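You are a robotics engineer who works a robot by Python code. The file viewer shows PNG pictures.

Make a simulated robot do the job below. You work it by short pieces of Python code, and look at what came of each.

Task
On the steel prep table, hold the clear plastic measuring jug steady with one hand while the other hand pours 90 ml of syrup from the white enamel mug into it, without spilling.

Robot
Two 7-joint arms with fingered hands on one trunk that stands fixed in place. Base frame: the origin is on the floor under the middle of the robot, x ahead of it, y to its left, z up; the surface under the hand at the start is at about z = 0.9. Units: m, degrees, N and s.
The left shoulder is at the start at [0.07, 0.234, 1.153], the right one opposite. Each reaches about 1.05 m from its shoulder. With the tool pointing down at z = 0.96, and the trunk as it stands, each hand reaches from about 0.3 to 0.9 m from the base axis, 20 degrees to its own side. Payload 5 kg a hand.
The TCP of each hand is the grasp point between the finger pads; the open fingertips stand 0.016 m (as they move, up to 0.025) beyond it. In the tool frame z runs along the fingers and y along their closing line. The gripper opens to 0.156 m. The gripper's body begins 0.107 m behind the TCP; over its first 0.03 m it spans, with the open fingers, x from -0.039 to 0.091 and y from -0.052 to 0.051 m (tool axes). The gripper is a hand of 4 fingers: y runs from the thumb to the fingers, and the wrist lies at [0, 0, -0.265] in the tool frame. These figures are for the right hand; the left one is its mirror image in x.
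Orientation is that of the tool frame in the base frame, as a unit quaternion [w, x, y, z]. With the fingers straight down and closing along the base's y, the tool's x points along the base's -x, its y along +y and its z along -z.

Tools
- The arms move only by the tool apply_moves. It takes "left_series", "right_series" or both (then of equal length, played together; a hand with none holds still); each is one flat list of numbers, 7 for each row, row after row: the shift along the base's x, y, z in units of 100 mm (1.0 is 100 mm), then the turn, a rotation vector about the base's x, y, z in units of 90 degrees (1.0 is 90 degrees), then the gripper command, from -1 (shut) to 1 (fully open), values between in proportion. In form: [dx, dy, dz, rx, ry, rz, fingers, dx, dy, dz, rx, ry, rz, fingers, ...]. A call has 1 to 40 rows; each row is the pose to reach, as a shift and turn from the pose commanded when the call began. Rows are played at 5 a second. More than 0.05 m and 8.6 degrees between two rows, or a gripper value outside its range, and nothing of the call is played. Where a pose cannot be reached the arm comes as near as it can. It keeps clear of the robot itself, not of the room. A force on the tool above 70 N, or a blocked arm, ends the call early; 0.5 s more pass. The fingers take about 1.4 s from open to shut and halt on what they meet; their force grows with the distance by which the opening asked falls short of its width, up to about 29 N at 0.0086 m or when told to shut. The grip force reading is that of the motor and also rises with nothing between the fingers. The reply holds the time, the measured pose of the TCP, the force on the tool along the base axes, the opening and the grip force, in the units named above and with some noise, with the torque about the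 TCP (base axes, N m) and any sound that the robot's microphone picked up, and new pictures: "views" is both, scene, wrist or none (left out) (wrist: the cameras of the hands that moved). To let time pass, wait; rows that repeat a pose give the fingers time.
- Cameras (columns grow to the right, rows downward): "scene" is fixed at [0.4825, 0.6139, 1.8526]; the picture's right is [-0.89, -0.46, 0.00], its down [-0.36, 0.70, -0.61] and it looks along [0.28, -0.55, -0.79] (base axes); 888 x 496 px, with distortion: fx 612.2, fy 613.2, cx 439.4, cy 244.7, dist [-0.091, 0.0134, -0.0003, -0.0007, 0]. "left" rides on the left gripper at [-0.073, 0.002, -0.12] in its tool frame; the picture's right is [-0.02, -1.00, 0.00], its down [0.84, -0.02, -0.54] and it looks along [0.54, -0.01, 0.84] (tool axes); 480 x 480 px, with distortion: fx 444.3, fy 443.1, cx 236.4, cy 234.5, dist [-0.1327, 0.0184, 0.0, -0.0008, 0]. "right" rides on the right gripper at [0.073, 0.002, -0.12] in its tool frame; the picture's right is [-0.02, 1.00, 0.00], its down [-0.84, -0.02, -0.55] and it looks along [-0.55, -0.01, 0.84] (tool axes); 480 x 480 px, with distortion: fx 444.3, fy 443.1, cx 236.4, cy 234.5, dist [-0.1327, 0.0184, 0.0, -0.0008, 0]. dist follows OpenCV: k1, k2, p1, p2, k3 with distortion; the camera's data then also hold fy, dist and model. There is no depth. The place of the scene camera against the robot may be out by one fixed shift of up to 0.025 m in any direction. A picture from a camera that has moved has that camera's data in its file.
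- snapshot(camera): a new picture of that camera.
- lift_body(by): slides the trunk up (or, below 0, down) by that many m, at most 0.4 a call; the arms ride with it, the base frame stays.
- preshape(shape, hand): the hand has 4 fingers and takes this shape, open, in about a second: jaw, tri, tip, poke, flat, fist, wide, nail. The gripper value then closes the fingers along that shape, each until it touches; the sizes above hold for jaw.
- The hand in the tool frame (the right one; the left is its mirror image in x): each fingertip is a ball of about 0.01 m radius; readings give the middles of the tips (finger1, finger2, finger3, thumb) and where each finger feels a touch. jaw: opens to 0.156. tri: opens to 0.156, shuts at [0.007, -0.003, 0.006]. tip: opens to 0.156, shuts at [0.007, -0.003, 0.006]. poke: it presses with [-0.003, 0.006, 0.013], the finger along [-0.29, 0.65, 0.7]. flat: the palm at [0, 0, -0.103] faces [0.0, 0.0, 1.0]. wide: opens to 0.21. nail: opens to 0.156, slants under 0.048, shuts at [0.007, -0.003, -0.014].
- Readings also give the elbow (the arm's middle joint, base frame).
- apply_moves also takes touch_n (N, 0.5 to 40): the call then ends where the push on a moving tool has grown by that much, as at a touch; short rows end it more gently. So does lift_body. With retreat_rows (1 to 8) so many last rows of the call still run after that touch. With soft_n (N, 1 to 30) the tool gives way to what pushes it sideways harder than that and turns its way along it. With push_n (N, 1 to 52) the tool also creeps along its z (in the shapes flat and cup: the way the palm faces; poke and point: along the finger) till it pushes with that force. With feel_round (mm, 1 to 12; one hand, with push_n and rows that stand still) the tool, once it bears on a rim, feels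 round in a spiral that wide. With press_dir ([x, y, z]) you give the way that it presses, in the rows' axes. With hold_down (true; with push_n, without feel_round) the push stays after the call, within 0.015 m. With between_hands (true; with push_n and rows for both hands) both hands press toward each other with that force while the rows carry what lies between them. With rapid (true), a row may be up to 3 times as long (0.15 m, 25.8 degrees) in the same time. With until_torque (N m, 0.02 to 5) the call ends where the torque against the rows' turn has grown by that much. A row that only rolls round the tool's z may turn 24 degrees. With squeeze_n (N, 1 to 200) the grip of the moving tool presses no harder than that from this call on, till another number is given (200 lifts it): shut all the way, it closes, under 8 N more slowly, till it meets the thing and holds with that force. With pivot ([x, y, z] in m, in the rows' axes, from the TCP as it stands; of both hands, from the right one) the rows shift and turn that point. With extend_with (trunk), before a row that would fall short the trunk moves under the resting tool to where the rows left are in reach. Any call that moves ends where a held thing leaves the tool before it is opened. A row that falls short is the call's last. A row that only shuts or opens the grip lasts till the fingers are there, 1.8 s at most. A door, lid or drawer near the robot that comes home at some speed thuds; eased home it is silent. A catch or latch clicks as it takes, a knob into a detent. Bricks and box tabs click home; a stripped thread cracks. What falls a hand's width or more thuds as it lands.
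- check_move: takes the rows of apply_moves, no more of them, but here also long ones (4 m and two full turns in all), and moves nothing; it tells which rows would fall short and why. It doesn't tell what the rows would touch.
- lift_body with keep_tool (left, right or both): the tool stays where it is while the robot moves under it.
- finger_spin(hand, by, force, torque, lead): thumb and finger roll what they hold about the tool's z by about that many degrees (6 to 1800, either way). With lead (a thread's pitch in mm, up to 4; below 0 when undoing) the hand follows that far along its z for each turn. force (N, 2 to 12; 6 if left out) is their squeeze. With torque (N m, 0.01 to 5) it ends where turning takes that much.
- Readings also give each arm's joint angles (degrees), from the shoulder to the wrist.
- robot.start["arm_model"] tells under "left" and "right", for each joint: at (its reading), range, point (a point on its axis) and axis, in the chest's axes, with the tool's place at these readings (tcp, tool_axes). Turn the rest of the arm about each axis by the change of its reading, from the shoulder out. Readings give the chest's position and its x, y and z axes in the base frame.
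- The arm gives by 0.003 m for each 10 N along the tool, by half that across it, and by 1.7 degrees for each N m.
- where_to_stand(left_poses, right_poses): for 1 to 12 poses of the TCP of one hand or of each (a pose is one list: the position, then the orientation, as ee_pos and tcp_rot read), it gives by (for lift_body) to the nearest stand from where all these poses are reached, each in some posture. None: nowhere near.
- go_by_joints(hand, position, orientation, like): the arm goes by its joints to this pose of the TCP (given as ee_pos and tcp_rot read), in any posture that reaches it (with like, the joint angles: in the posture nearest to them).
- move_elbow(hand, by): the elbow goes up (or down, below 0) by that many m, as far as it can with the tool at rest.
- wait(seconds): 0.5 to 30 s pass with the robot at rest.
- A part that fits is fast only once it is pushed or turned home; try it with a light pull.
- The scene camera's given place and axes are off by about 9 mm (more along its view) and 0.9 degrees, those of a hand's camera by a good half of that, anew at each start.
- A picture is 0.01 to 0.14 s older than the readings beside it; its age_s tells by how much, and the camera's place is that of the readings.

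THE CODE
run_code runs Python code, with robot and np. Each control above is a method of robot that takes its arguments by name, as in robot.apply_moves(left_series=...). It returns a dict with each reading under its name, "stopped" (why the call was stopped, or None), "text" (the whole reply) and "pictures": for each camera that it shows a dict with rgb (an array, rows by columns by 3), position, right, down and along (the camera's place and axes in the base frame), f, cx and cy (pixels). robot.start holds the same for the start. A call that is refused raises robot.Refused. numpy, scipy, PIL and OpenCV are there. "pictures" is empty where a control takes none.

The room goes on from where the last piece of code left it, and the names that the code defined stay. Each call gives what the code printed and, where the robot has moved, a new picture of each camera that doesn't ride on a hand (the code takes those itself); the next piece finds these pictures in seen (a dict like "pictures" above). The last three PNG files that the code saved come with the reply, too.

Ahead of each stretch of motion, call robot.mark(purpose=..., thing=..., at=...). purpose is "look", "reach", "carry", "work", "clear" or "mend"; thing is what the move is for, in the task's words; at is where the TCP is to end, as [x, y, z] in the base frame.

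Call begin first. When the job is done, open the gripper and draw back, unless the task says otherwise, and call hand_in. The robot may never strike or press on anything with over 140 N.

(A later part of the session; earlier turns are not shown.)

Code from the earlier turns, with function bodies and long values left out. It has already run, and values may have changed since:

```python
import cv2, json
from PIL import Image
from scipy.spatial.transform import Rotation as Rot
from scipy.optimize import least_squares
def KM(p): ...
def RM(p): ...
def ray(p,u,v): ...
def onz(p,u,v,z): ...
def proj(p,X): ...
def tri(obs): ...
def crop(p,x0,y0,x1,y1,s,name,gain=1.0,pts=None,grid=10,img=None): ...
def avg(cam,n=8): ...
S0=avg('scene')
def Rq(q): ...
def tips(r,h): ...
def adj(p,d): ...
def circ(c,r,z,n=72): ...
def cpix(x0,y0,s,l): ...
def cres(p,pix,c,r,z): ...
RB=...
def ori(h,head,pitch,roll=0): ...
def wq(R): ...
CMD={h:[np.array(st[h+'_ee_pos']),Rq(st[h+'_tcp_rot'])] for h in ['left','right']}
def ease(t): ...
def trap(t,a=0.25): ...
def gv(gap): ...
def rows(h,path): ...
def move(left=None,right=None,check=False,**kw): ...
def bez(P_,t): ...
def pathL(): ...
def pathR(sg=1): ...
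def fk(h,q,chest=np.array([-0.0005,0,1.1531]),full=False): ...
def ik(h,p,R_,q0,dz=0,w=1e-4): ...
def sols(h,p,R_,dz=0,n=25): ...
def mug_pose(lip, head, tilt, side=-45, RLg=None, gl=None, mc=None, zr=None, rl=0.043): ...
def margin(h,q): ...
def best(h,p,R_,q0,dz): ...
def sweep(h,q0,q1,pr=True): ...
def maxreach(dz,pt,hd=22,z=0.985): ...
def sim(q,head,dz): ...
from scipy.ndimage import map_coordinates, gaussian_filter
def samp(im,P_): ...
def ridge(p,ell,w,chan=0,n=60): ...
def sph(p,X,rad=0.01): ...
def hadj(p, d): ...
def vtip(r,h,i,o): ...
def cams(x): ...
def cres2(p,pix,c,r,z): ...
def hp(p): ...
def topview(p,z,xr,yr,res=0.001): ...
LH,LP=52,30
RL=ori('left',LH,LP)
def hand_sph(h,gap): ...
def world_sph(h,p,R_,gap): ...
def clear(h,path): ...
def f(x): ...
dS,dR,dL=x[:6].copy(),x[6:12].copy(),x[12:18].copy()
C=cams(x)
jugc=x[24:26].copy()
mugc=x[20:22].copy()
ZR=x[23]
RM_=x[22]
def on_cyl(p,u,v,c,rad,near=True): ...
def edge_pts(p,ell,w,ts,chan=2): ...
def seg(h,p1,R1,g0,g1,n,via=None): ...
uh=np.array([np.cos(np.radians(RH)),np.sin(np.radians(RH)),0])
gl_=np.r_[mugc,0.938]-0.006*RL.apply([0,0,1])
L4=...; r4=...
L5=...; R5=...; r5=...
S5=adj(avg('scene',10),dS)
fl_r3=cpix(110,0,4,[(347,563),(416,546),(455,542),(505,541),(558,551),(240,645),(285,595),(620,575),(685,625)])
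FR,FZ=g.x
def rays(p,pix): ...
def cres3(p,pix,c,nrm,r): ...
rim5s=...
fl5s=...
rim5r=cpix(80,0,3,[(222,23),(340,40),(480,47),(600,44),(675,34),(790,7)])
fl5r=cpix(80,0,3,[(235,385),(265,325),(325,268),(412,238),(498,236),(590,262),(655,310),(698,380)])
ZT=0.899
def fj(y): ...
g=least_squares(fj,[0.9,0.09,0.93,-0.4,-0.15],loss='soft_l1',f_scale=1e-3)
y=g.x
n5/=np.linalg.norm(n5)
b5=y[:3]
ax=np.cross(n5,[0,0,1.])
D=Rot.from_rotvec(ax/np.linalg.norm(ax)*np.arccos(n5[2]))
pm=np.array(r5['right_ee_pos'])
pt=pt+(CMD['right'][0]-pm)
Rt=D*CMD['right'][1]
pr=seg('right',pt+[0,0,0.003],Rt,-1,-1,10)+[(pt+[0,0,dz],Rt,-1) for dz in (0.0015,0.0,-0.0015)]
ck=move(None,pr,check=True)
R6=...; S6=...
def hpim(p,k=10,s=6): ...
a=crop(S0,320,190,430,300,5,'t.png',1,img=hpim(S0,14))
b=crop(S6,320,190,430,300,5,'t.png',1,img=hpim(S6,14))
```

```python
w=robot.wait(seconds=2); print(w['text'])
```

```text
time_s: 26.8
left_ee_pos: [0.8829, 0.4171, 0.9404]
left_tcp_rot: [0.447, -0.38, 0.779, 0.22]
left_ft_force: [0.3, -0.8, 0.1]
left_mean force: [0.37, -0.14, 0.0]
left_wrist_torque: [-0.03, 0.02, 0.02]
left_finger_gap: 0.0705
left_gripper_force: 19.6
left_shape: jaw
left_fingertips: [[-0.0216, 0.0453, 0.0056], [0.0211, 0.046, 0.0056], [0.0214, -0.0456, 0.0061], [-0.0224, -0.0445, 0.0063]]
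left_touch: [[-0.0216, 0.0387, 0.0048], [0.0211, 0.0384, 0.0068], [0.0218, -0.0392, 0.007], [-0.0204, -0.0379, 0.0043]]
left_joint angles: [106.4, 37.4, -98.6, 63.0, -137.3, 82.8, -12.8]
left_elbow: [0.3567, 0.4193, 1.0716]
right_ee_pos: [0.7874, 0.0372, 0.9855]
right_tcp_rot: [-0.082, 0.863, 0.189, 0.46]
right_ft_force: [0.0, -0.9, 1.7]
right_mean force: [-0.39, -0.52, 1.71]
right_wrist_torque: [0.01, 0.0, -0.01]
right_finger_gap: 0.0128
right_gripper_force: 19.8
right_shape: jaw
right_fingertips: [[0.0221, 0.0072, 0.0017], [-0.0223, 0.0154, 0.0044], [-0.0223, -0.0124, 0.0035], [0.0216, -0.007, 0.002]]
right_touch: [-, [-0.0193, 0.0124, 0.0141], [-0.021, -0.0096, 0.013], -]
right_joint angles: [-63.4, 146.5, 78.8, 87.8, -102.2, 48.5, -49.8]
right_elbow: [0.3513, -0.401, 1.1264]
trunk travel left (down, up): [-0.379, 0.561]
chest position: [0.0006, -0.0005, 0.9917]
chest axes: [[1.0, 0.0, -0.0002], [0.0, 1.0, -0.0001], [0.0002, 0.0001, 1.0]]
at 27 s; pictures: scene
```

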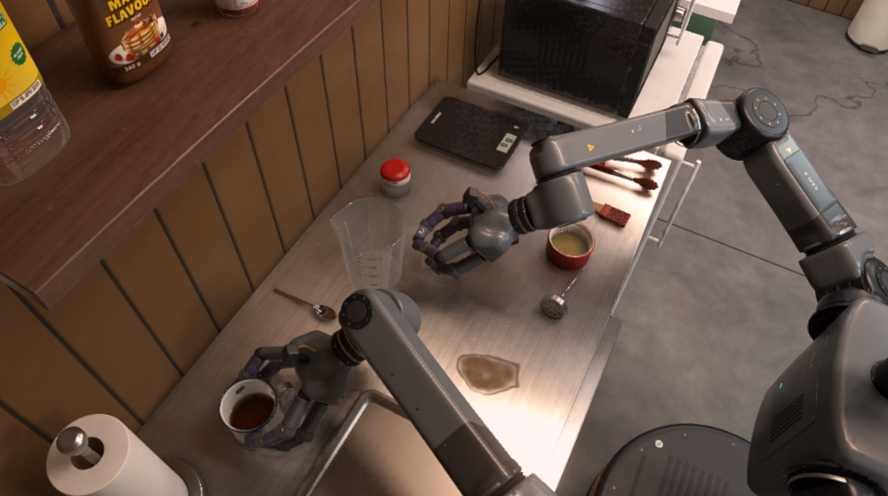

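```python
def vol_tilt(th,r=0.0398,H=0.076,rl=0.0410):
    xs=np.linspace(-r,r,801); w_=2*np.sqrt(np.maximum(r*r-xs**2,0)); h=np.clip(H-(rl-xs)*np.tan(np.radians(th)),0,H)
    return np.trapezoid(w_*h,xs)*1e6
for H in (0.074,0.077):
    V0=np.pi*0.0398**2*(H-0.046)*1e6
    print(H,round(V0),[(t,round(V0-vol_tilt(t,H=H))) for t in (44,46,48,50,54,58,62,64,66,68,70,72,74)])
# mug in the hand
L6=hadj(avg('left',8),dL)
rimL6=ridge(L6,((244.5,182),(180,150),0),8,n=48,chan=0)
g=least_squares(lambda y:cres2(L6,rimL6,y[:2],RM_,y[2]),[*mugc,ZR],loss='soft_l1',f_scale=3e-4); print(g.x,g.fun.std())
mugc6=g.x[:2]; ZR6=g.x[2]
PL0=np.array(w['left_ee_pos']); RL0=Rq(w['left_tcp_rot'])
print(PL0,CMD['left'][0])
def mugpts(p,R_):
    P_=np.vstack([circ(mugc6,0.0425,z,36) for z in np.linspace(ZT,ZR6,9)]+[circ(mugc6,0.0455,ZR6,36)]+[circ(mugc6,rr,ZT,24) for rr in (0.015,0.03)])
    return p+(R_*RL.inv()).apply(P_-gl_)
def pose(lip,head,tilt,side): return mug_pose(lip,head,tilt,side,RL,gl_,mugc6,ZR6,0.0445)
rimJ=circ(jugc,0.060,1.047,90)
XR,radR=world_sph('right',CMD['right'][0],CMD['right'][1],0.01)
def clr(p,R_):
    X,rad=world_sph('left',p,R_,0.072); M=mugpts(p,R_)
    a=(np.linalg.norm(X[:,None]-rimJ[None],axis=2)-rad[:,None]).min(); b=np.linalg.norm(M[:,None]-rimJ[None],axis=2).min()
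    c=(np.linalg.norm(X[:,None]-XR[None],axis=2)-rad[:,None]-radR[None]).min()
    return np.round([a,b,c,min(M[:,2].min(),(X[:,2]-rad).min())],3)
def lipz(t): return np.interp(t,[0,30,45,60,72],[1.145,1.135,1.12,1.103,1.092])
for head,side in [(-40,-45),(-50,-40),(-35,-40)]:
    a=np.radians(head+side); d=np.array([np.cos(a),np.sin(a)]); q=np.array([100,43,-76,61,-71,55,-114.]); print(head,side)
    for t in (0,30,45,60,72):
        p,R_=pose(np.r_[jugc-0.012*d,lipz(t)],head,t,side)
        for k in range(2): q,e=ik('left',p,R_,q,-0.161)
        print('  ',t,p,clr(p,R_),q.round(0),round(e,4))
```

```text
0.074 139 [(44, -32), (46, -19), (48, -6), (50, 6), (54, 29), (58, 49), (62, 68), (64, 76), (66, 84), (68, 92), (70, 99), (72, 105), (74, 111)]
0.077 154 [(44, -32), (46, -18), (48, -5), (50, 9), (54, 33), (58, 55), (62, 76), (64, 85), (66, 93), (68, 102), (70, 109), (72, 116), (74, 123)]
[0.8851 0.4193 0.978 ] 0.0005161209347599721
[0.8829 0.4171 0.9404] [0.8823 0.417  0.941 ]
-40 -45
   0 [0.8664 0.1366 1.108 ] [0.03  0.019 0.078 1.066] [ 102.   42.  -76.   62.  -72.   56. -112.] 0.0
   30 [0.8654 0.1487 1.1267] [0.037 0.022 0.083 1.068] [ 115.   30.  -87.   49.  -84.   74. -120.] 0.0
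   45 [0.8654 0.1488 1.1274] [0.038 0.021 0.077 1.066] [ 119.   23.  -92.   43.  -90.   80. -125.] 0.0
   60 [0.8657 0.1449 1.1256] [0.038 0.027 0.066 1.065] [ 122.   15.  -97.   38.  -96.   85. -130.] 0.0
   72 [0.8662 0.139  1.1257] [0.036 0.03  0.057 1.07 ] [ 123.    9. -102.   34. -101.   87. -135.] 0.0
-50 -40
   0 [0.8719 0.1371 1.108 ] [0.029 0.019 0.083 1.066] [  99.   37.  -72.   52.  -64.   63. -128.] 0.0
   30 [0.8719 0.1493 1.1267] [0.04  0.022 0.093 1.068] [ 114.   26.  -84.   38.  -78.   78. -135.] 0.0
   45 [0.8719 0.1494 1.1275] [0.041 0.021 0.086 1.066] [ 118.   19.  -90.   33.  -85.   82. -139.] 0.0
   60 [0.8719 0.1454 1.1257] [0.042 0.027 0.076 1.065] [ 121.   12.  -96.   30.  -91.   85. -143.] 0.0
   72 [0.8719 0.1394 1.1259] [0.037 0.03  0.065 1.07 ] [ 122.    6. -101.   27.  -96.   87. -147.] 0.0
-35 -40
   0 [0.8565 0.1347 1.108 ] [0.03  0.019 0.072 1.066] [ 104.   44.  -79.   68.  -77.   54. -102.] 0.0
   30 [0.8534 0.1464 1.1267] [0.04  0.022 0.075 1.068] [ 117.   29.  -88.   50.  -86.   77. -112.] 0.0
   45 [0.8533 0.1465 1.1275] [0.041 0.021 0.069 1.066] [ 121.   19.  -93.   40.  -91.   85. -119.] 0.0
   60 [0.8544 0.1427 1.1257] [0.042 0.027 0.06  1.065] [ 122.    8.  -98.   28.  -96.   91. -128.] 0.0
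   72 [0.8559 0.1369 1.1259] [0.037 0.03  0.052 1.07 ] [ 121.   -4. -102.   13. -101.   94. -139.] 0.0
at 27 s; pictures: none, as the robot has not moved
```

```python
HEAD,SIDE=-42,-45
a=np.radians(HEAD+SIDE); dP=np.array([np.cos(a),np.sin(a)])
def lipz(t): return np.interp(t,[0,30,45,60,72],[1.145,1.134,1.118,1.099,1.086])
def ppose(t): return pose(np.r_[jugc-0.012*dP,lipz(t)],HEAD,t,SIDE)
T0=40; pE,RE=ppose(T0)
def carry(s):
    # s 0..1 from the table to the pose over the jug, tilted by T0
    p=bez([gl_,gl_+[0,0,0.12],np.array([0.868,0.33,1.14]),pE+[0,0.06,0.008],pE],s)
    hd=LH+(HEAD-LH)*ease((s-0.06)/0.80); ti=T0*ease((s-0.55)/0.45)
    return p,pose([0,0,0],hd,ti,SIDE)[1]
N=36
pl=[(*carry(trap(i/N,0.25)),-1.0) for i in range(1,N+1)]
print(np.array([clr(p,R_) for p,R_,g in pl]).min(0))
for i in (0,2,5,10,15,20,25,30,35): print(i,pl[i][0],clr(*pl[i][:2]))
axr=np.array([-uh[1],uh[0],0]); piv=np.r_[jugc,ZT]-0.042*uh
def flat(t):
    D=Rot.from_rotvec(axr*np.radians(0.8*t)); return piv+D.apply(CMD['right'][0]-piv),D*CMD['right'][1],-1.0
pr=[flat(ease(i/6)) for i in range(1,N+1)]
print(move(pl+[(*ppose(t),-1) for t in (50,60,68,74)],pr+[pr[-1]]*4,check=True)['text'])
print(move(pl,None,check=True)['text'])
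```

```text
[0.036 0.018 0.081 0.9  ]
0 [0.8823 0.417  0.942 ] [0.087 0.246 0.098 0.9  ]
2 [0.8823 0.4168 0.9498] [0.089 0.244 0.1   0.908]
5 [0.8819 0.4143 0.9751] [0.095 0.236 0.107 0.933]
10 [0.8788 0.3899 1.0402] [0.145 0.211 0.148 0.998]
15 [0.8741 0.3402 1.0913] [0.132 0.16  0.202 1.049]
20 [0.8703 0.2765 1.1197] [0.102 0.1   0.174 1.076]
25 [0.8683 0.2103 1.129 ] [0.068 0.054 0.136 1.073]
30 [0.8678 0.1627 1.1271] [0.042 0.025 0.092 1.066]
35 [0.8678 0.1495 1.1255] [0.036 0.018 0.081 1.064]
left (np.float64(0.0152), np.float64(10.0))
right (np.float64(0.0003), np.float64(0.19))
every row is in reach
left fingertips at the last pose, as now bent (base frame): [[0.912, 0.13, 1.145], [0.895, 0.171, 1.151], [0.832, 0.15, 1.089], [0.85, 0.11, 1.085]]
right fingertips at the last pose, as now bent (base frame): [[0.804, 0.038, 1.002], [0.786, 0.02, 0.965], [0.775, 0.045, 0.965], [0.798, 0.051, 1.002]]
left (np.float64(0.0152), np.float64(6.51))
every row is in reach
left fingertips at the last pose, as now bent (base frame): [[0.911, 0.157, 1.151], [0.894, 0.193, 1.132], [0.832, 0.141, 1.091], [0.851, 0.106, 1.11]]
at 27 s; pictures: scene
```

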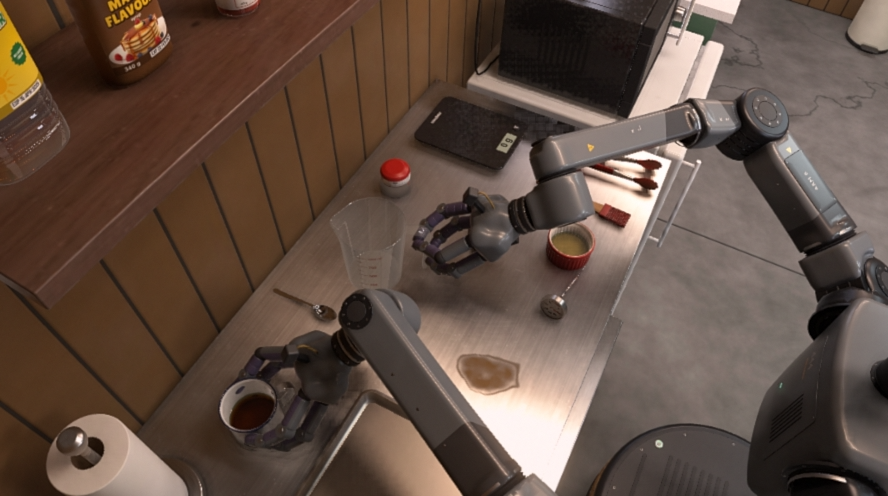

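```python
T0=38; pE,RE=ppose(T0)
pl=[(*carry(trap(i/N,0.25)),-1.0) for i in range(1,N+1)]
robot.mark(purpose='carry',thing='white enamel mug',at=[float(v) for v in pE])
r7=move(pl,pr); print(r7['text']); print(pE,wq(RE))
L7=hadj(avg('left',8),dL); R7=hadj(avg('right',8),dR); S7=adj(avg('scene',6),dS)
def mug_now(r,P_):
    return np.array(r['left_ee_pos'])+(Rq(r['left_tcp_rot'])*RL0.inv()).apply(np.atleast_2d(P_)-PL0)
crop(L7,0,0,480,480,2,'a.png',1.4,grid=40,pts=np.vstack([proj(L7,mug_now(r7,circ(mugc6,RM_,ZR6))),proj(L7,circ(jugc,0.0589,1.0458,120))]))
crop(R7,0,0,480,480,2,'b.png',1.5,grid=40,pts=np.vstack([proj(R7,circ(jugc,0.0589,1.0458)),proj(R7,circ(jugc,FR,FZ))]));
```

```text
time_s: 34.4
left_ee_pos: [0.8687, 0.1488, 1.1246]
left_tcp_rot: [0.328, 0.441, 0.831, 0.086]
left_ft_force: [-0.1, -0.2, -3.8]
left_wrist_torque: [0.02, 0.04, 0.01]
left_finger_gap: 0.0693
left_gripper_force: 20.1
left_shape: jaw
left_fingertips: [[-0.0216, 0.0453, 0.0056], [0.0218, 0.0453, 0.0059], [0.0218, -0.0434, 0.0061], [-0.0224, -0.0445, 0.0063]]
left_touch: [[-0.0218, 0.0384, 0.0051], [0.0211, 0.0388, 0.0071], [0.0206, -0.0374, 0.0074], [-0.0223, -0.0375, 0.0055]]
left_joint angles: [115.6, 25.9, -85.0, 45.1, -89.8, 78.5, -125.2]
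left_elbow: [0.3685, 0.3593, 1.1366]
right_ee_pos: [0.7876, 0.0379, 0.9864]
right_tcp_rot: [-0.082, 0.867, 0.191, 0.452]
right_ft_force: [-0.5, -0.6, 0.9]
right_wrist_torque: [-0.02, 0.03, 0.0]
right_finger_gap: 0.0128
right_gripper_force: 19.8
right_shape: jaw
right_fingertips: [[0.0221, 0.0072, 0.0017], [-0.0223, 0.0154, 0.0044], [-0.0223, -0.0124, 0.0035], [0.0216, -0.007, 0.002]]
right_touch: [-, [-0.0182, 0.012, 0.0139], [-0.0208, -0.0086, 0.0131], -]
right_joint angles: [-66.3, 146.5, 82.7, 86.9, -103.0, 51.2, -51.6]
right_elbow: [0.3588, -0.401, 1.1148]
left joints allow a turn about the tool's z of: [40.0, -290.0]
right joints allow a turn about the tool's z of: [220.0, -120.0]
trunk travel left (down, up): [-0.379, 0.561]
chest position: [0.0009, -0.0005, 0.9913]
chest axes: [[1.0, 0.0, -0.0005], [0.0, 1.0, -0.0002], [0.0005, 0.0002, 1.0]]
[0.8678 0.1495 1.1255] [np.float64(0.326679302080101), np.float64(0.4421577793037484), np.float64(0.8306661454564512), np.float64(0.08815263232687823)]
at 34 s; pictures: scene, a.png, b.png
```

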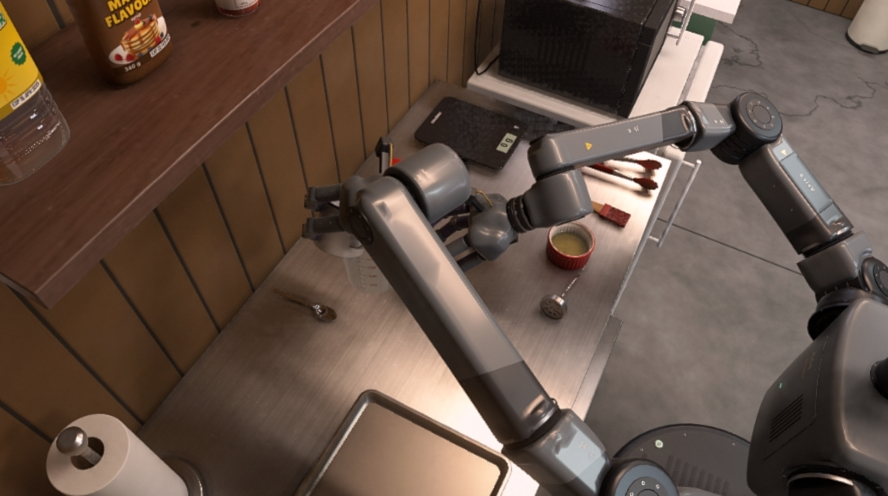

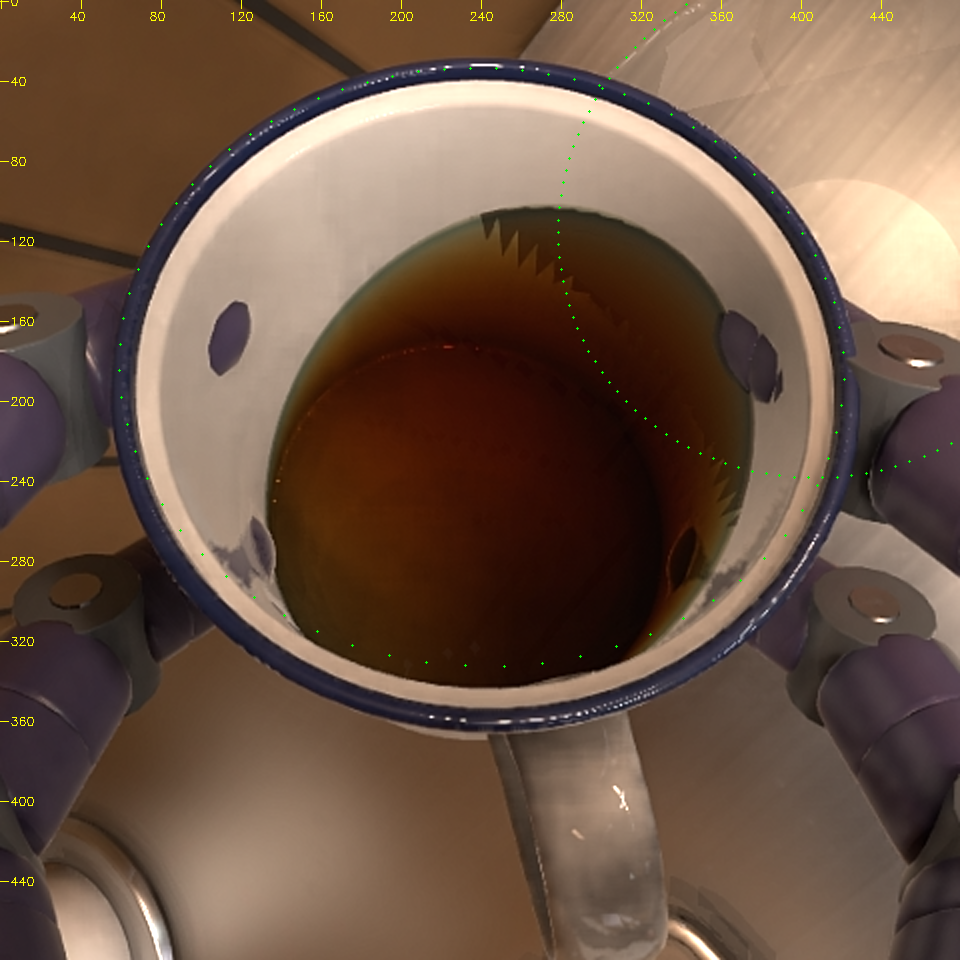

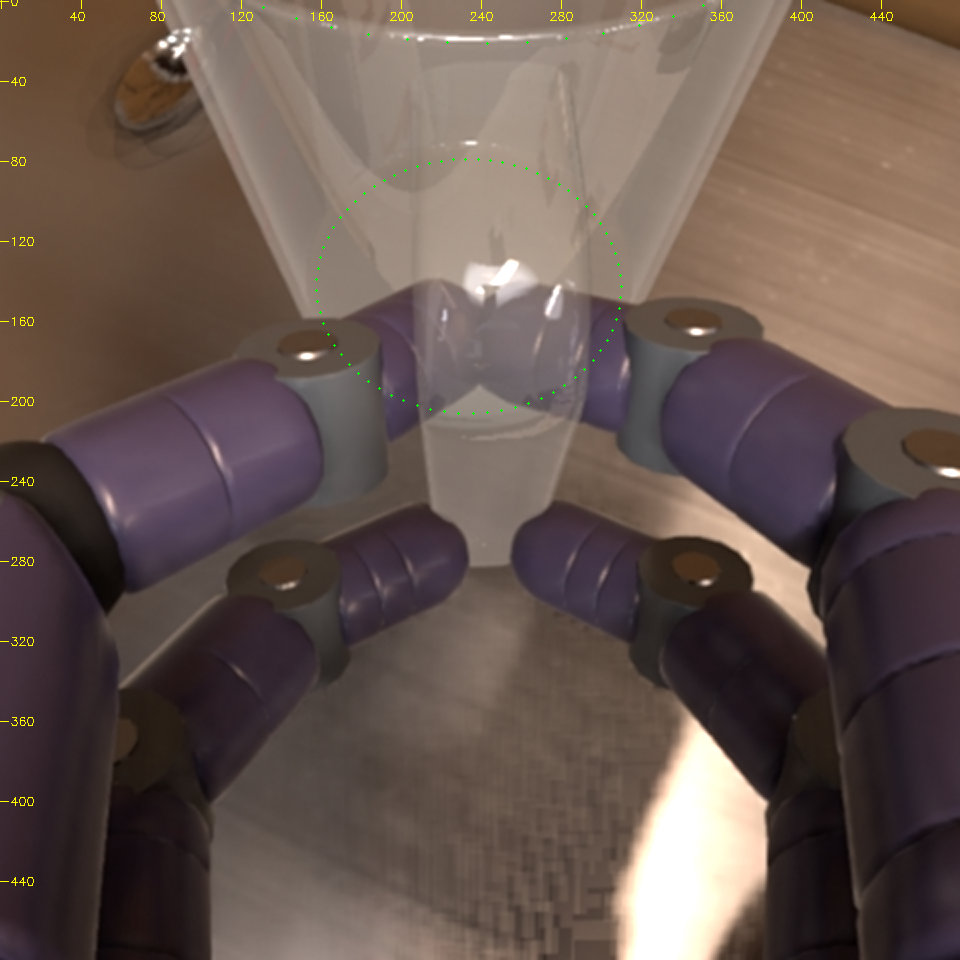

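```python
def rim_pts(p,guess,w=9):
    # centre of the blue rim band, searched along normals of a guessed outline
    im=p['rgb'].astype(float); sc=gaussian_filter((im[...,2]-im[...,0])/(im.sum(2)+15),0.7); c=guess.mean(0); out=[]
    tg=np.roll(guess,-1,0)-np.roll(guess,1,0); nn=np.c_[tg[:,1],-tg[:,0]]; nn/=np.linalg.norm(nn,axis=1)[:,None]
    for q,n_ in zip(guess,nn):
        s=np.arange(-w,w+.01,0.2); P_=q+s[:,None]*n_; v=samp(sc,P_); m=v>0.02
        if 12<m.sum()<65 and not m[0] and not m[-1]:
            k=np.where(m)[0]
            if k[-1]-k[0]<70: out.append((P_[k[0]]+P_[k[-1]])/2)
    return np.array(out)
def circ3(c,n,r,k=72):
    u=np.cross(n,[1,0,0.]);u/=np.linalg.norm(u);v=np.cross(n,u);a=np.linspace(0,2*np.pi,k,endpoint=False)
    return c+r*(np.outer(np.cos(a),u)+np.outer(np.sin(a),v))
def fit_rim(p,c0,n0,rad,ell=None):
    c,n=c0,n0
    for it,wd in enumerate((16,12,10)):
        gs=proj(p,circ3(c,n,rad)) if (ell is None or it>0) else ell
        px=rim_pts(p,gs,wd)
        def f(y):
            nn=Rot.from_rotvec(y[3:]).apply(n); return np.r_[cres3(p,px,y[:3],nn,rad),1e-4*(y[3:]@n)]
        g=least_squares(f,np.r_[c,0,0,0],loss='soft_l1',f_scale=1e-4); c=g.x[:3]; n=Rot.from_rotvec(g.x[3:]).apply(n)
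    return c,n,px,np.median(np.abs(g.fun))
def intool(r,c,n):
    Rr=Rq(r['left_tcp_rot']).inv(); return Rr.apply(c-np.array(r['left_ee_pos'])),Rr.apply(n)
for nm,p,rr in [('L4',L4,r4),('L5',L5,r5),('L6',L6,w)]:
    c,n,px,e=fit_rim(p,np.r_[mugc6,ZR6],np.array([0,0,1.]),RM_); ct,nt=intool(rr,c,n)
    print(nm,c,n,len(px),round(e,5),'tool',ct,nt,np.degrees(np.arctan2(-nt[2],-nt[0])))
t=np.linspace(0,2*np.pi,72,endpoint=False); ell=np.c_[243.5+183*np.cos(t),197+164*np.sin(t)]
c0=mug_now(r7,np.r_[mugc6,ZR6])[0]; n0=(Rq(r7['left_tcp_rot'])*RL0.inv()).apply([0,0,1])
c7,n7,px,e=fit_rim(L7,c0,Rq(r7['left_tcp_rot']).apply([-0.8,0,-0.6]),RM_,ell); ct,nt=intool(r7,c7,n7)
print('L7',c7,n7,len(px),e,'tool',ct,nt,np.degrees(np.arctan2(-nt[2],-nt[0])))
print('tilt',np.degrees(np.arccos(n7[2])),'dir',np.degrees(np.arctan2(n7[1],n7[0])),'rigid',np.degrees(np.arccos(n0[2])),np.degrees(np.arctan2(n0[1],n0[0])))
crop(L7,0,0,480,480,2,'a.png',1.4,grid=40,pts=np.vstack([px,proj(L7,circ3(c7-0.0745*n7,n7,0.036))]));
```

```text
L4 [0.8852 0.4213 0.9791] [0.0122 0.005  0.9999] 71 0.0001 tool [-0.0355  0.0002 -0.0149] [-0.8716 -0.0041 -0.4903] 29.358552064278285
L5 [0.8853 0.4195 0.9783] [0.0093 0.0009 1.    ] 70 0.00011 tool [-0.0344 -0.0002 -0.0165] [-0.8677 -0.0061 -0.497 ] 29.804210367207
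L6 [0.8849 0.4192 0.9784] [ 0.007  -0.0012  1.    ] 70 0.00012 tool [-0.0343 -0.0001 -0.0166] [-0.8658 -0.0032 -0.5004] 30.025908154612342
L7 [0.8679 0.1266 1.1541] [-0.0427 -0.5548  0.8309] 69 6.681400479176605e-05 tool [-0.031 -0.001 -0.02 ] [-0.8109 -0.0005 -0.5851] 35.811307702369305
tilt 33.809898429435805 dir -94.39803231608191 rigid 37.402783753611885 -87.01799413462857
at 34 s; pictures: a.png
```

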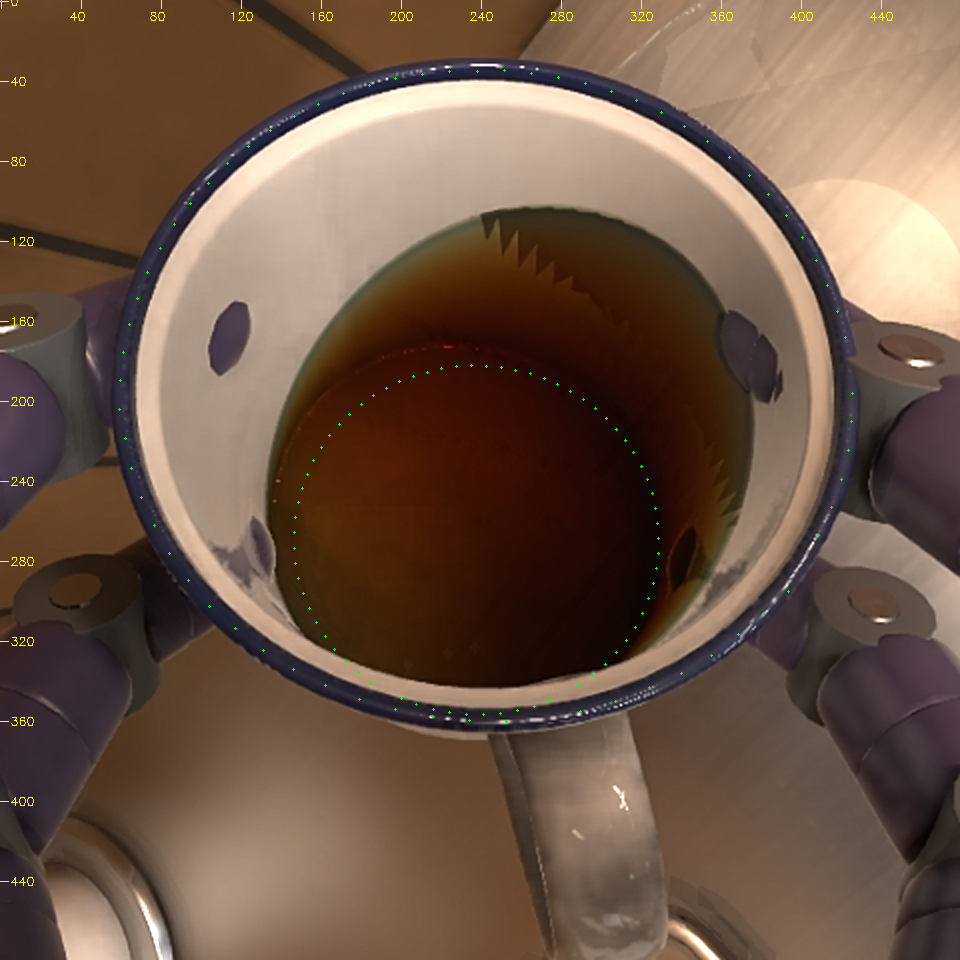

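```python
HOLD={'c':ct.copy(),'n':nt.copy()}
AZ=-87.0
def target(th,Rprev,dz=0.0,back=0.012):
    d=np.array([np.cos(np.radians(AZ)),np.sin(np.radians(AZ)),0]); t=np.radians(th)
    nd=np.sin(t)*d+[0,0,np.cos(t)]; n=Rprev.apply(HOLD['n']); ax=np.cross(n,nd); s=np.linalg.norm(ax)
    Rn=Rot.from_rotvec(ax/max(s,1e-9)*np.arctan2(s,n@nd))*Rprev
    lip=np.r_[jugc,lipz(th)+dz]-back*d; cc=lip-0.0445*(np.cos(t)*d-[0,0,np.sin(t)])
    return cc-Rn.apply(HOLD['c']),Rn
def mugpts(p,R_):
    c=p+R_.apply(HOLD['c']); n=R_.apply(HOLD['n'])
    return np.vstack([circ3(c-s*n,n,0.0425,36) for s in np.linspace(0,0.079,9)]+[circ3(c,n,0.0455,36)]+[circ3(c-0.079*n,n,rr,24) for rr in (0.015,0.03)])
Rp=CMD['left'][1]; chk=[]
for th in (45,55,62,67,72):
    p,Rp=target(th,Rp); chk.append((p,Rp,-1)); print(th,p,clr(p,Rp))
print(move(chk,None,check=True)['text'])
robot.mark(purpose='work',thing='syrup from the white enamel mug into the measuring jug',at=[float(v) for v in chk[3][0]])
r8=move(seg('left',chk[0][0],chk[0][1],-1,-1,6),None); print(r8['text'])
def look(r,k=4):
    p=hadj(avg('left',k),dL); Rr=Rq(r['left_tcp_rot'])
    c,n,px,e=fit_rim(p,np.array(r['left_ee_pos'])+Rr.apply(HOLD['c']),Rr.apply(HOLD['n']),RM_); ct,nt=intool(r,c,n)
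    print('tool',ct,nt,'rel',np.degrees(np.arctan2(-nt[2],-nt[0])).round(2),'tilt',np.degrees(np.arccos(n[2])).round(2),'dir',np.degrees(np.arctan2(n[1],n[0])).round(1),len(px),e)
    return p,c,n,ct,nt,px
L8,c8,n8,ct,nt,px=look(r8)
crop(L8,0,0,480,480,2,'a.png',1.4,grid=40,pts=px);
```

```text
45 [0.8691 0.1484 1.1249] [0.037 0.019 0.078 1.064]
55 [0.8692 0.1463 1.1224] [0.036 0.023 0.07  1.062]
62 [0.8693 0.1438 1.1207] [0.036 0.024 0.064 1.062]
67 [0.8694 0.1415 1.1199] [0.032 0.024 0.06  1.062]
72 [0.8696 0.1388 1.1189] [0.029 0.024 0.055 1.063]
left (np.float64(0.0033), np.float64(11.83))
every row is in reach
left fingertips at the last pose, as now bent (base frame): [[0.914, 0.134, 1.142], [0.894, 0.172, 1.148], [0.832, 0.149, 1.088], [0.853, 0.111, 1.082]]
time_s: 35.8
left_ee_pos: [0.8697, 0.1476, 1.1249]
left_tcp_rot: [0.257, 0.452, 0.839, 0.161]
left_ft_force: [-0.7, 0.8, -4.0]
left_wrist_torque: [-0.03, 0.02, -0.01]
left_finger_gap: 0.0693
left_gripper_force: 20.0
left_shape: jaw
left_fingertips: [[-0.0216, 0.0453, 0.0056], [0.0218, 0.0453, 0.0059], [0.0218, -0.0434, 0.0061], [-0.0224, -0.0445, 0.0063]]
left_touch: [[-0.0206, 0.0377, 0.0049], [0.0214, 0.0388, 0.0073], [0.0211, -0.0382, 0.0068], [-0.0225, -0.037, 0.0053]]
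left_joint angles: [118.6, 17.3, -89.6, 36.1, -94.4, 84.7, -128.2]
left_elbow: [0.3731, 0.3075, 1.1548]
right_ee_pos: [0.7875, 0.0378, 0.9864]
right_tcp_rot: [-0.082, 0.867, 0.191, 0.452]
right_ft_force: [0.2, 0.6, 1.0]
right_wrist_torque: [0.0, 0.06, -0.02]
right_finger_gap: 0.0128
right_gripper_force: 20.0
right_shape: jaw
right_fingertips: [[0.0221, 0.0072, 0.0017], [-0.0223, 0.0154, 0.0044], [-0.0223, -0.0124, 0.0035], [0.0216, -0.007, 0.002]]
right_touch: [-, [-0.019, 0.0122, 0.0139], [-0.0213, -0.0081, 0.0136], -]
right_joint angles: [-66.3, 146.5, 82.7, 86.9, -103.0, 51.2, -51.6]
right_elbow: [0.3588, -0.401, 1.1148]
left joints allow a turn about the tool's z of: [40.0, -300.0]
trunk travel left (down, up): [-0.379, 0.561]
chest position: [0.0009, -0.0007, 0.9912]
chest axes: [[1.0, 0.0001, -0.0005], [-0.0001, 1.0, 0.0001], [0.0005, -0.0001, 1.0]]
tool [-0.0311 -0.0011 -0.0191] [-0.8069 -0.0083 -0.5906] rel 36.2 tilt 44.9 dir -88.0 66 0.00011408175530248921
at 36 s; pictures: scene, a.png
```

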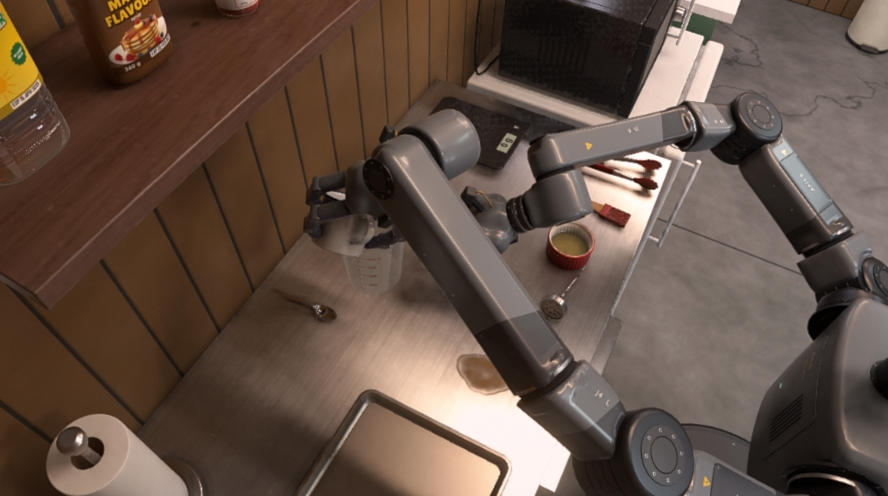

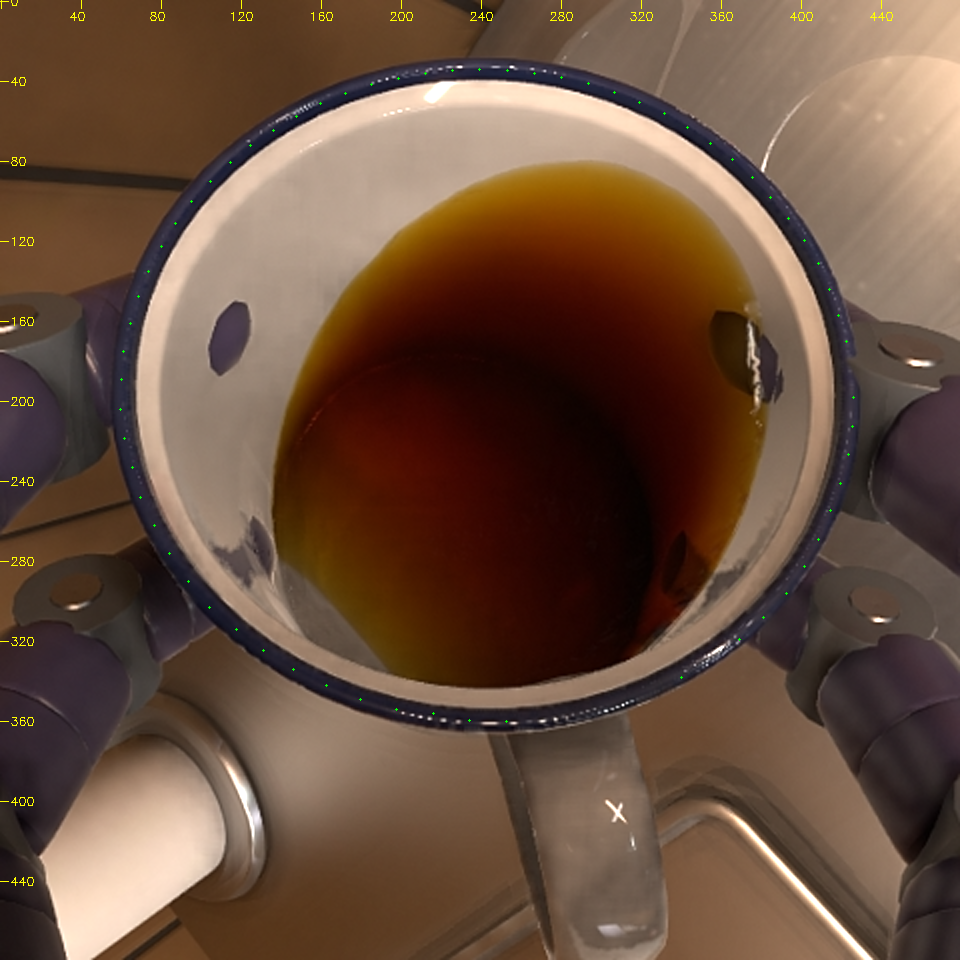

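```python
def liq_outline(p,c0,angs,rmax=170):
    im=p['rgb'].astype(float); s_=gaussian_filter(im[...,2]/(im[...,0]+8),0.7); out=[]
    for a in np.radians(angs):
        s=np.arange(5,rmax,0.2); P_=np.array(c0)+s[:,None]*[np.cos(a),-np.sin(a)]; v=samp(s_,P_)
        k=np.where(v>0.5)[0]
        if len(k) and k[0]>30:
            i=k[0]; lo=v[i-15]; hi=v[min(i+15,len(v)-1)]; j=i-15+np.argmax(v[i-15:i+16]>(lo+hi)/2); out.append(P_[j])
    return np.array(out)
def wallhit(p,pix,c,n,r):
    d=rays(p,pix); o=p['position']-c; dp=d-np.outer(d@n,n); op=o-(o@n)*n
    A=(dp*dp).sum(1);B=2*dp@op;Cc=op@op-r*r; t=(-B+np.sqrt(np.maximum(B*B-4*A*Cc,0)))/(2*A); return p['position']+d*t[:,None]
ow=liq_outline(L8,(260,210),list(range(32,195,5))+list(range(-25,-3,5)))
of=liq_outline(L8,(260,210),list(range(214,240,3)))
def fl(y):
    return wallhit(L8,ow,c8,n8,y[0])[:,2]-y[1]
g=least_squares(fl,[0.04,1.11],loss='soft_l1',f_scale=3e-4); print(g.x,g.fun.round(4)); zl=g.x[1]
d=rays(L8,of); X=L8['position']+d*((zl-L8['position'][2])/d[:,2])[:,None]; print('floor depth',((c8-X)@n8).round(4),'radial',np.linalg.norm((X-c8)-np.outer((X-c8)@n8,n8),axis=1).round(4))
print('level on axis below rim',(c8[2]-zl)/n8[2])
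# upright level
for p,ell in [(L4,((239.5,245),(120,106))),(L6,((239.5,245),(120,106)))]:
    c,n,_,_=fit_rim(p,np.r_[mugc6,ZR6],np.array([0,0,1.]),RM_)
    px=edge_pts(p,ell,6,np.arange(0,181,6),0)
    g2=least_squares(lambda y:cres2(p,px,y[2:4],y[0],y[1]).tolist()+list((y[2:4]-c[:2])*3),[0.04,0.94,*c[:2]],loss='soft_l1',f_scale=2e-4);print('upright',g2.x,c,c[2]-g2.x[1],g2.fun.std())
crop(L8,0,0,480,480,2,'a.png',1.4,grid=40,pts=np.vstack([ow,of]));
```

```text
[0.0391 1.1172] [-0.0008 -0.0008 -0.0009 -0.0008 -0.0008 -0.0008 -0.0009 -0.0007 -0.0006 -0.0007 -0.0007 -0.0006 -0.0005 -0.0004 -0.0001 -0.0001  0.      0.0002
  0.0007  0.0005  0.0004  0.0009  0.0013  0.0014  0.0014  0.0017  0.0017  0.0018  0.0018  0.0022  0.0023  0.0024  0.0026 -0.0002 -0.0001 -0.0004
 -0.0003  0.0002]
floor depth [0.0761 0.0755 0.0754 0.0752 0.0752 0.0752 0.0753 0.0752 0.0754] radial [0.036  0.0341 0.0329 0.0319 0.0312 0.0308 0.0307 0.0308 0.0313]
level on axis below rim 0.04466661517411923
upright [0.04   0.9336 0.885  0.4214] [0.8852 0.4213 0.9791] 0.04549620639522267 0.0001490797397548042
upright [0.0397 0.9339 0.8847 0.4193] [0.8849 0.4192 0.9784] 0.04446548859508226 0.00012120430620506604
at 36 s; pictures: a.png
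```

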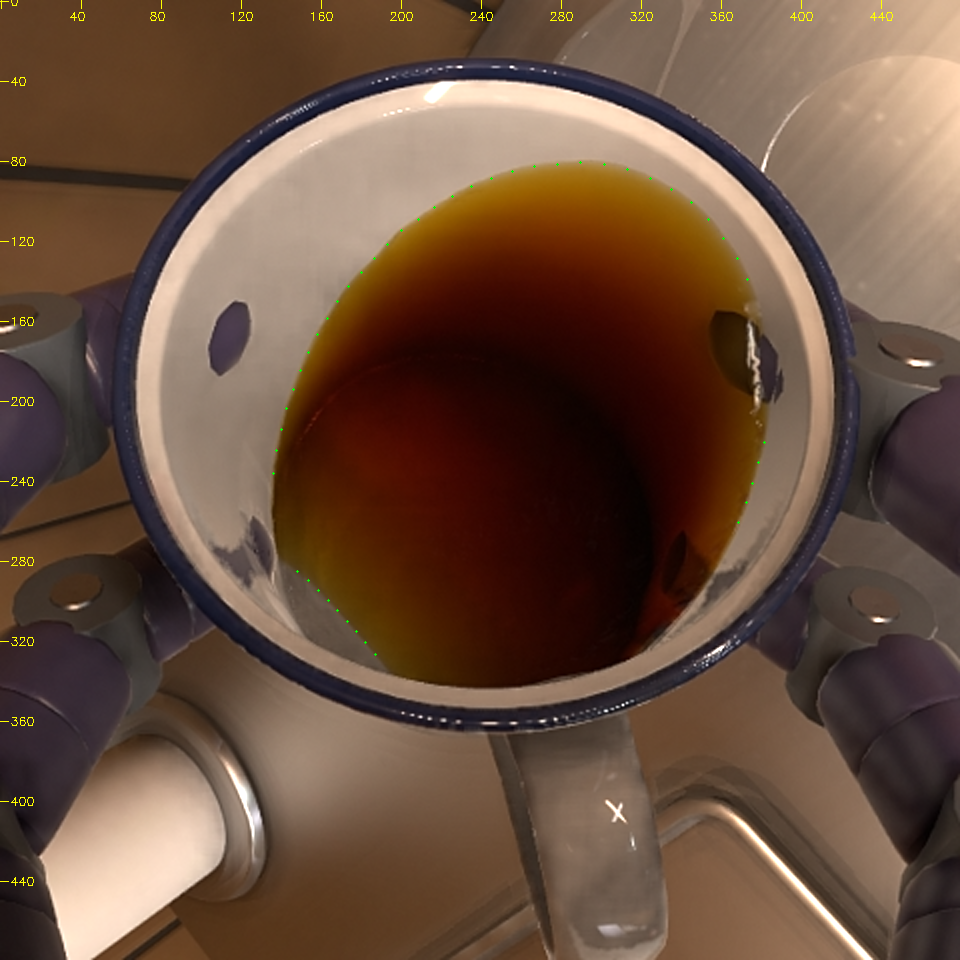

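```python
HOLD['c']=(HOLD['c']+ct)/2; HOLD['n']=(HOLD['n']+nt); HOLD['n']/=np.linalg.norm(HOLD['n'])
BK=-0.003
def tiltpath(ths,backs=None):
    Rp=CMD['left'][1]; out=[]
    for i,th in enumerate(ths):
        p,Rp=target(th,Rp,back=BK if backs is None else backs[i]); out.append((p,Rp,-1.0))
    return out
n_=10; ths=[45+13*trap(i/n_,0.3) for i in range(1,n_+1)]; bks=[0.012+(BK-0.012)*ease(i/5) for i in range(1,n_+1)]
pl=tiltpath(ths+[62,66,70],bks+[BK]*3)
print(np.array([clr(p,R_) for p,R_,g in pl]).min(0))
ck=move(pl,None,check=True); print(ck['text'])
if 'every row' in ck['text']:
    r9=move(pl[:n_],None,views='both'); R9=hadj(robot.snapshot(camera='right')['pictures']['right'],dR)
    print(r9['text'])
    L9=hadj(r9['pictures']['left'],dL); S9=adj(r9['pictures']['scene'],dS)
    crop(L9,0,0,480,480,2,'a.png',1.3,grid=40); crop(R9,0,0,480,480,2,'b.png',1.4,grid=40); crop(S9,290,170,450,310,6,'c.png',1.5,grid=20)
```

```text
[0.031 0.015 0.049 1.061]
left (np.float64(0.0047), np.float64(4.0))
every row is in reach
left fingertips at the last pose, as now bent (base frame): [[0.915, 0.121, 1.143], [0.894, 0.159, 1.148], [0.833, 0.134, 1.088], [0.853, 0.095, 1.084]]
time_s: 40.7
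left_ee_pos: [0.8694, 0.1303, 1.122]
left_tcp_rot: [0.197, 0.476, 0.819, 0.252]
left_ft_force: [-0.1, -0.2, -3.5]
left_wrist_torque: [0.0, 0.01, 0.02]
left_finger_gap: 0.0693
left_gripper_force: 19.8
left_shape: jaw
left_fingertips: [[-0.0216, 0.0453, 0.0056], [0.0218, 0.0453, 0.0059], [0.0218, -0.0434, 0.0061], [-0.0224, -0.0445, 0.0063]]
left_touch: [[-0.0202, 0.0376, 0.0051], [0.0219, 0.0387, 0.0065], [0.0207, -0.0383, 0.0072], [-0.0216, -0.0373, 0.0051]]
left_joint angles: [120.4, 8.7, -94.8, 30.0, -99.8, 87.9, -132.2]
left_elbow: [0.3729, 0.2523, 1.1696]
right_ee_pos: [0.7876, 0.0376, 0.9863]
right_tcp_rot: [-0.082, 0.867, 0.19, 0.453]
right_ft_force: [0.9, 0.2, 0.7]
right_wrist_torque: [-0.01, 0.04, 0.06]
right_finger_gap: 0.0128
right_gripper_force: 19.9
right_shape: jaw
right_fingertips: [[0.0221, 0.0072, 0.0017], [-0.0223, 0.0154, 0.0044], [-0.0223, -0.0124, 0.0035], [0.0216, -0.007, 0.002]]
right_touch: [-, [-0.0194, 0.0121, 0.0137], [-0.021, -0.009, 0.0131], -]
right_joint angles: [-66.3, 146.5, 82.7, 86.9, -103.0, 51.2, -51.6]
right_elbow: [0.3588, -0.401, 1.1148]
left joints allow a turn about the tool's z of: [40.0, -300.0]
trunk travel left (down, up): [-0.379, 0.561]
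chest position: [0.0009, -0.0007, 0.9913]
chest axes: [[1.0, 0.0, -0.0005], [0.0, 1.0, 0.0001], [0.0005, -0.0001, 1.0]]
at 41 s; pictures: scene, a.png, b.png, c.png
```

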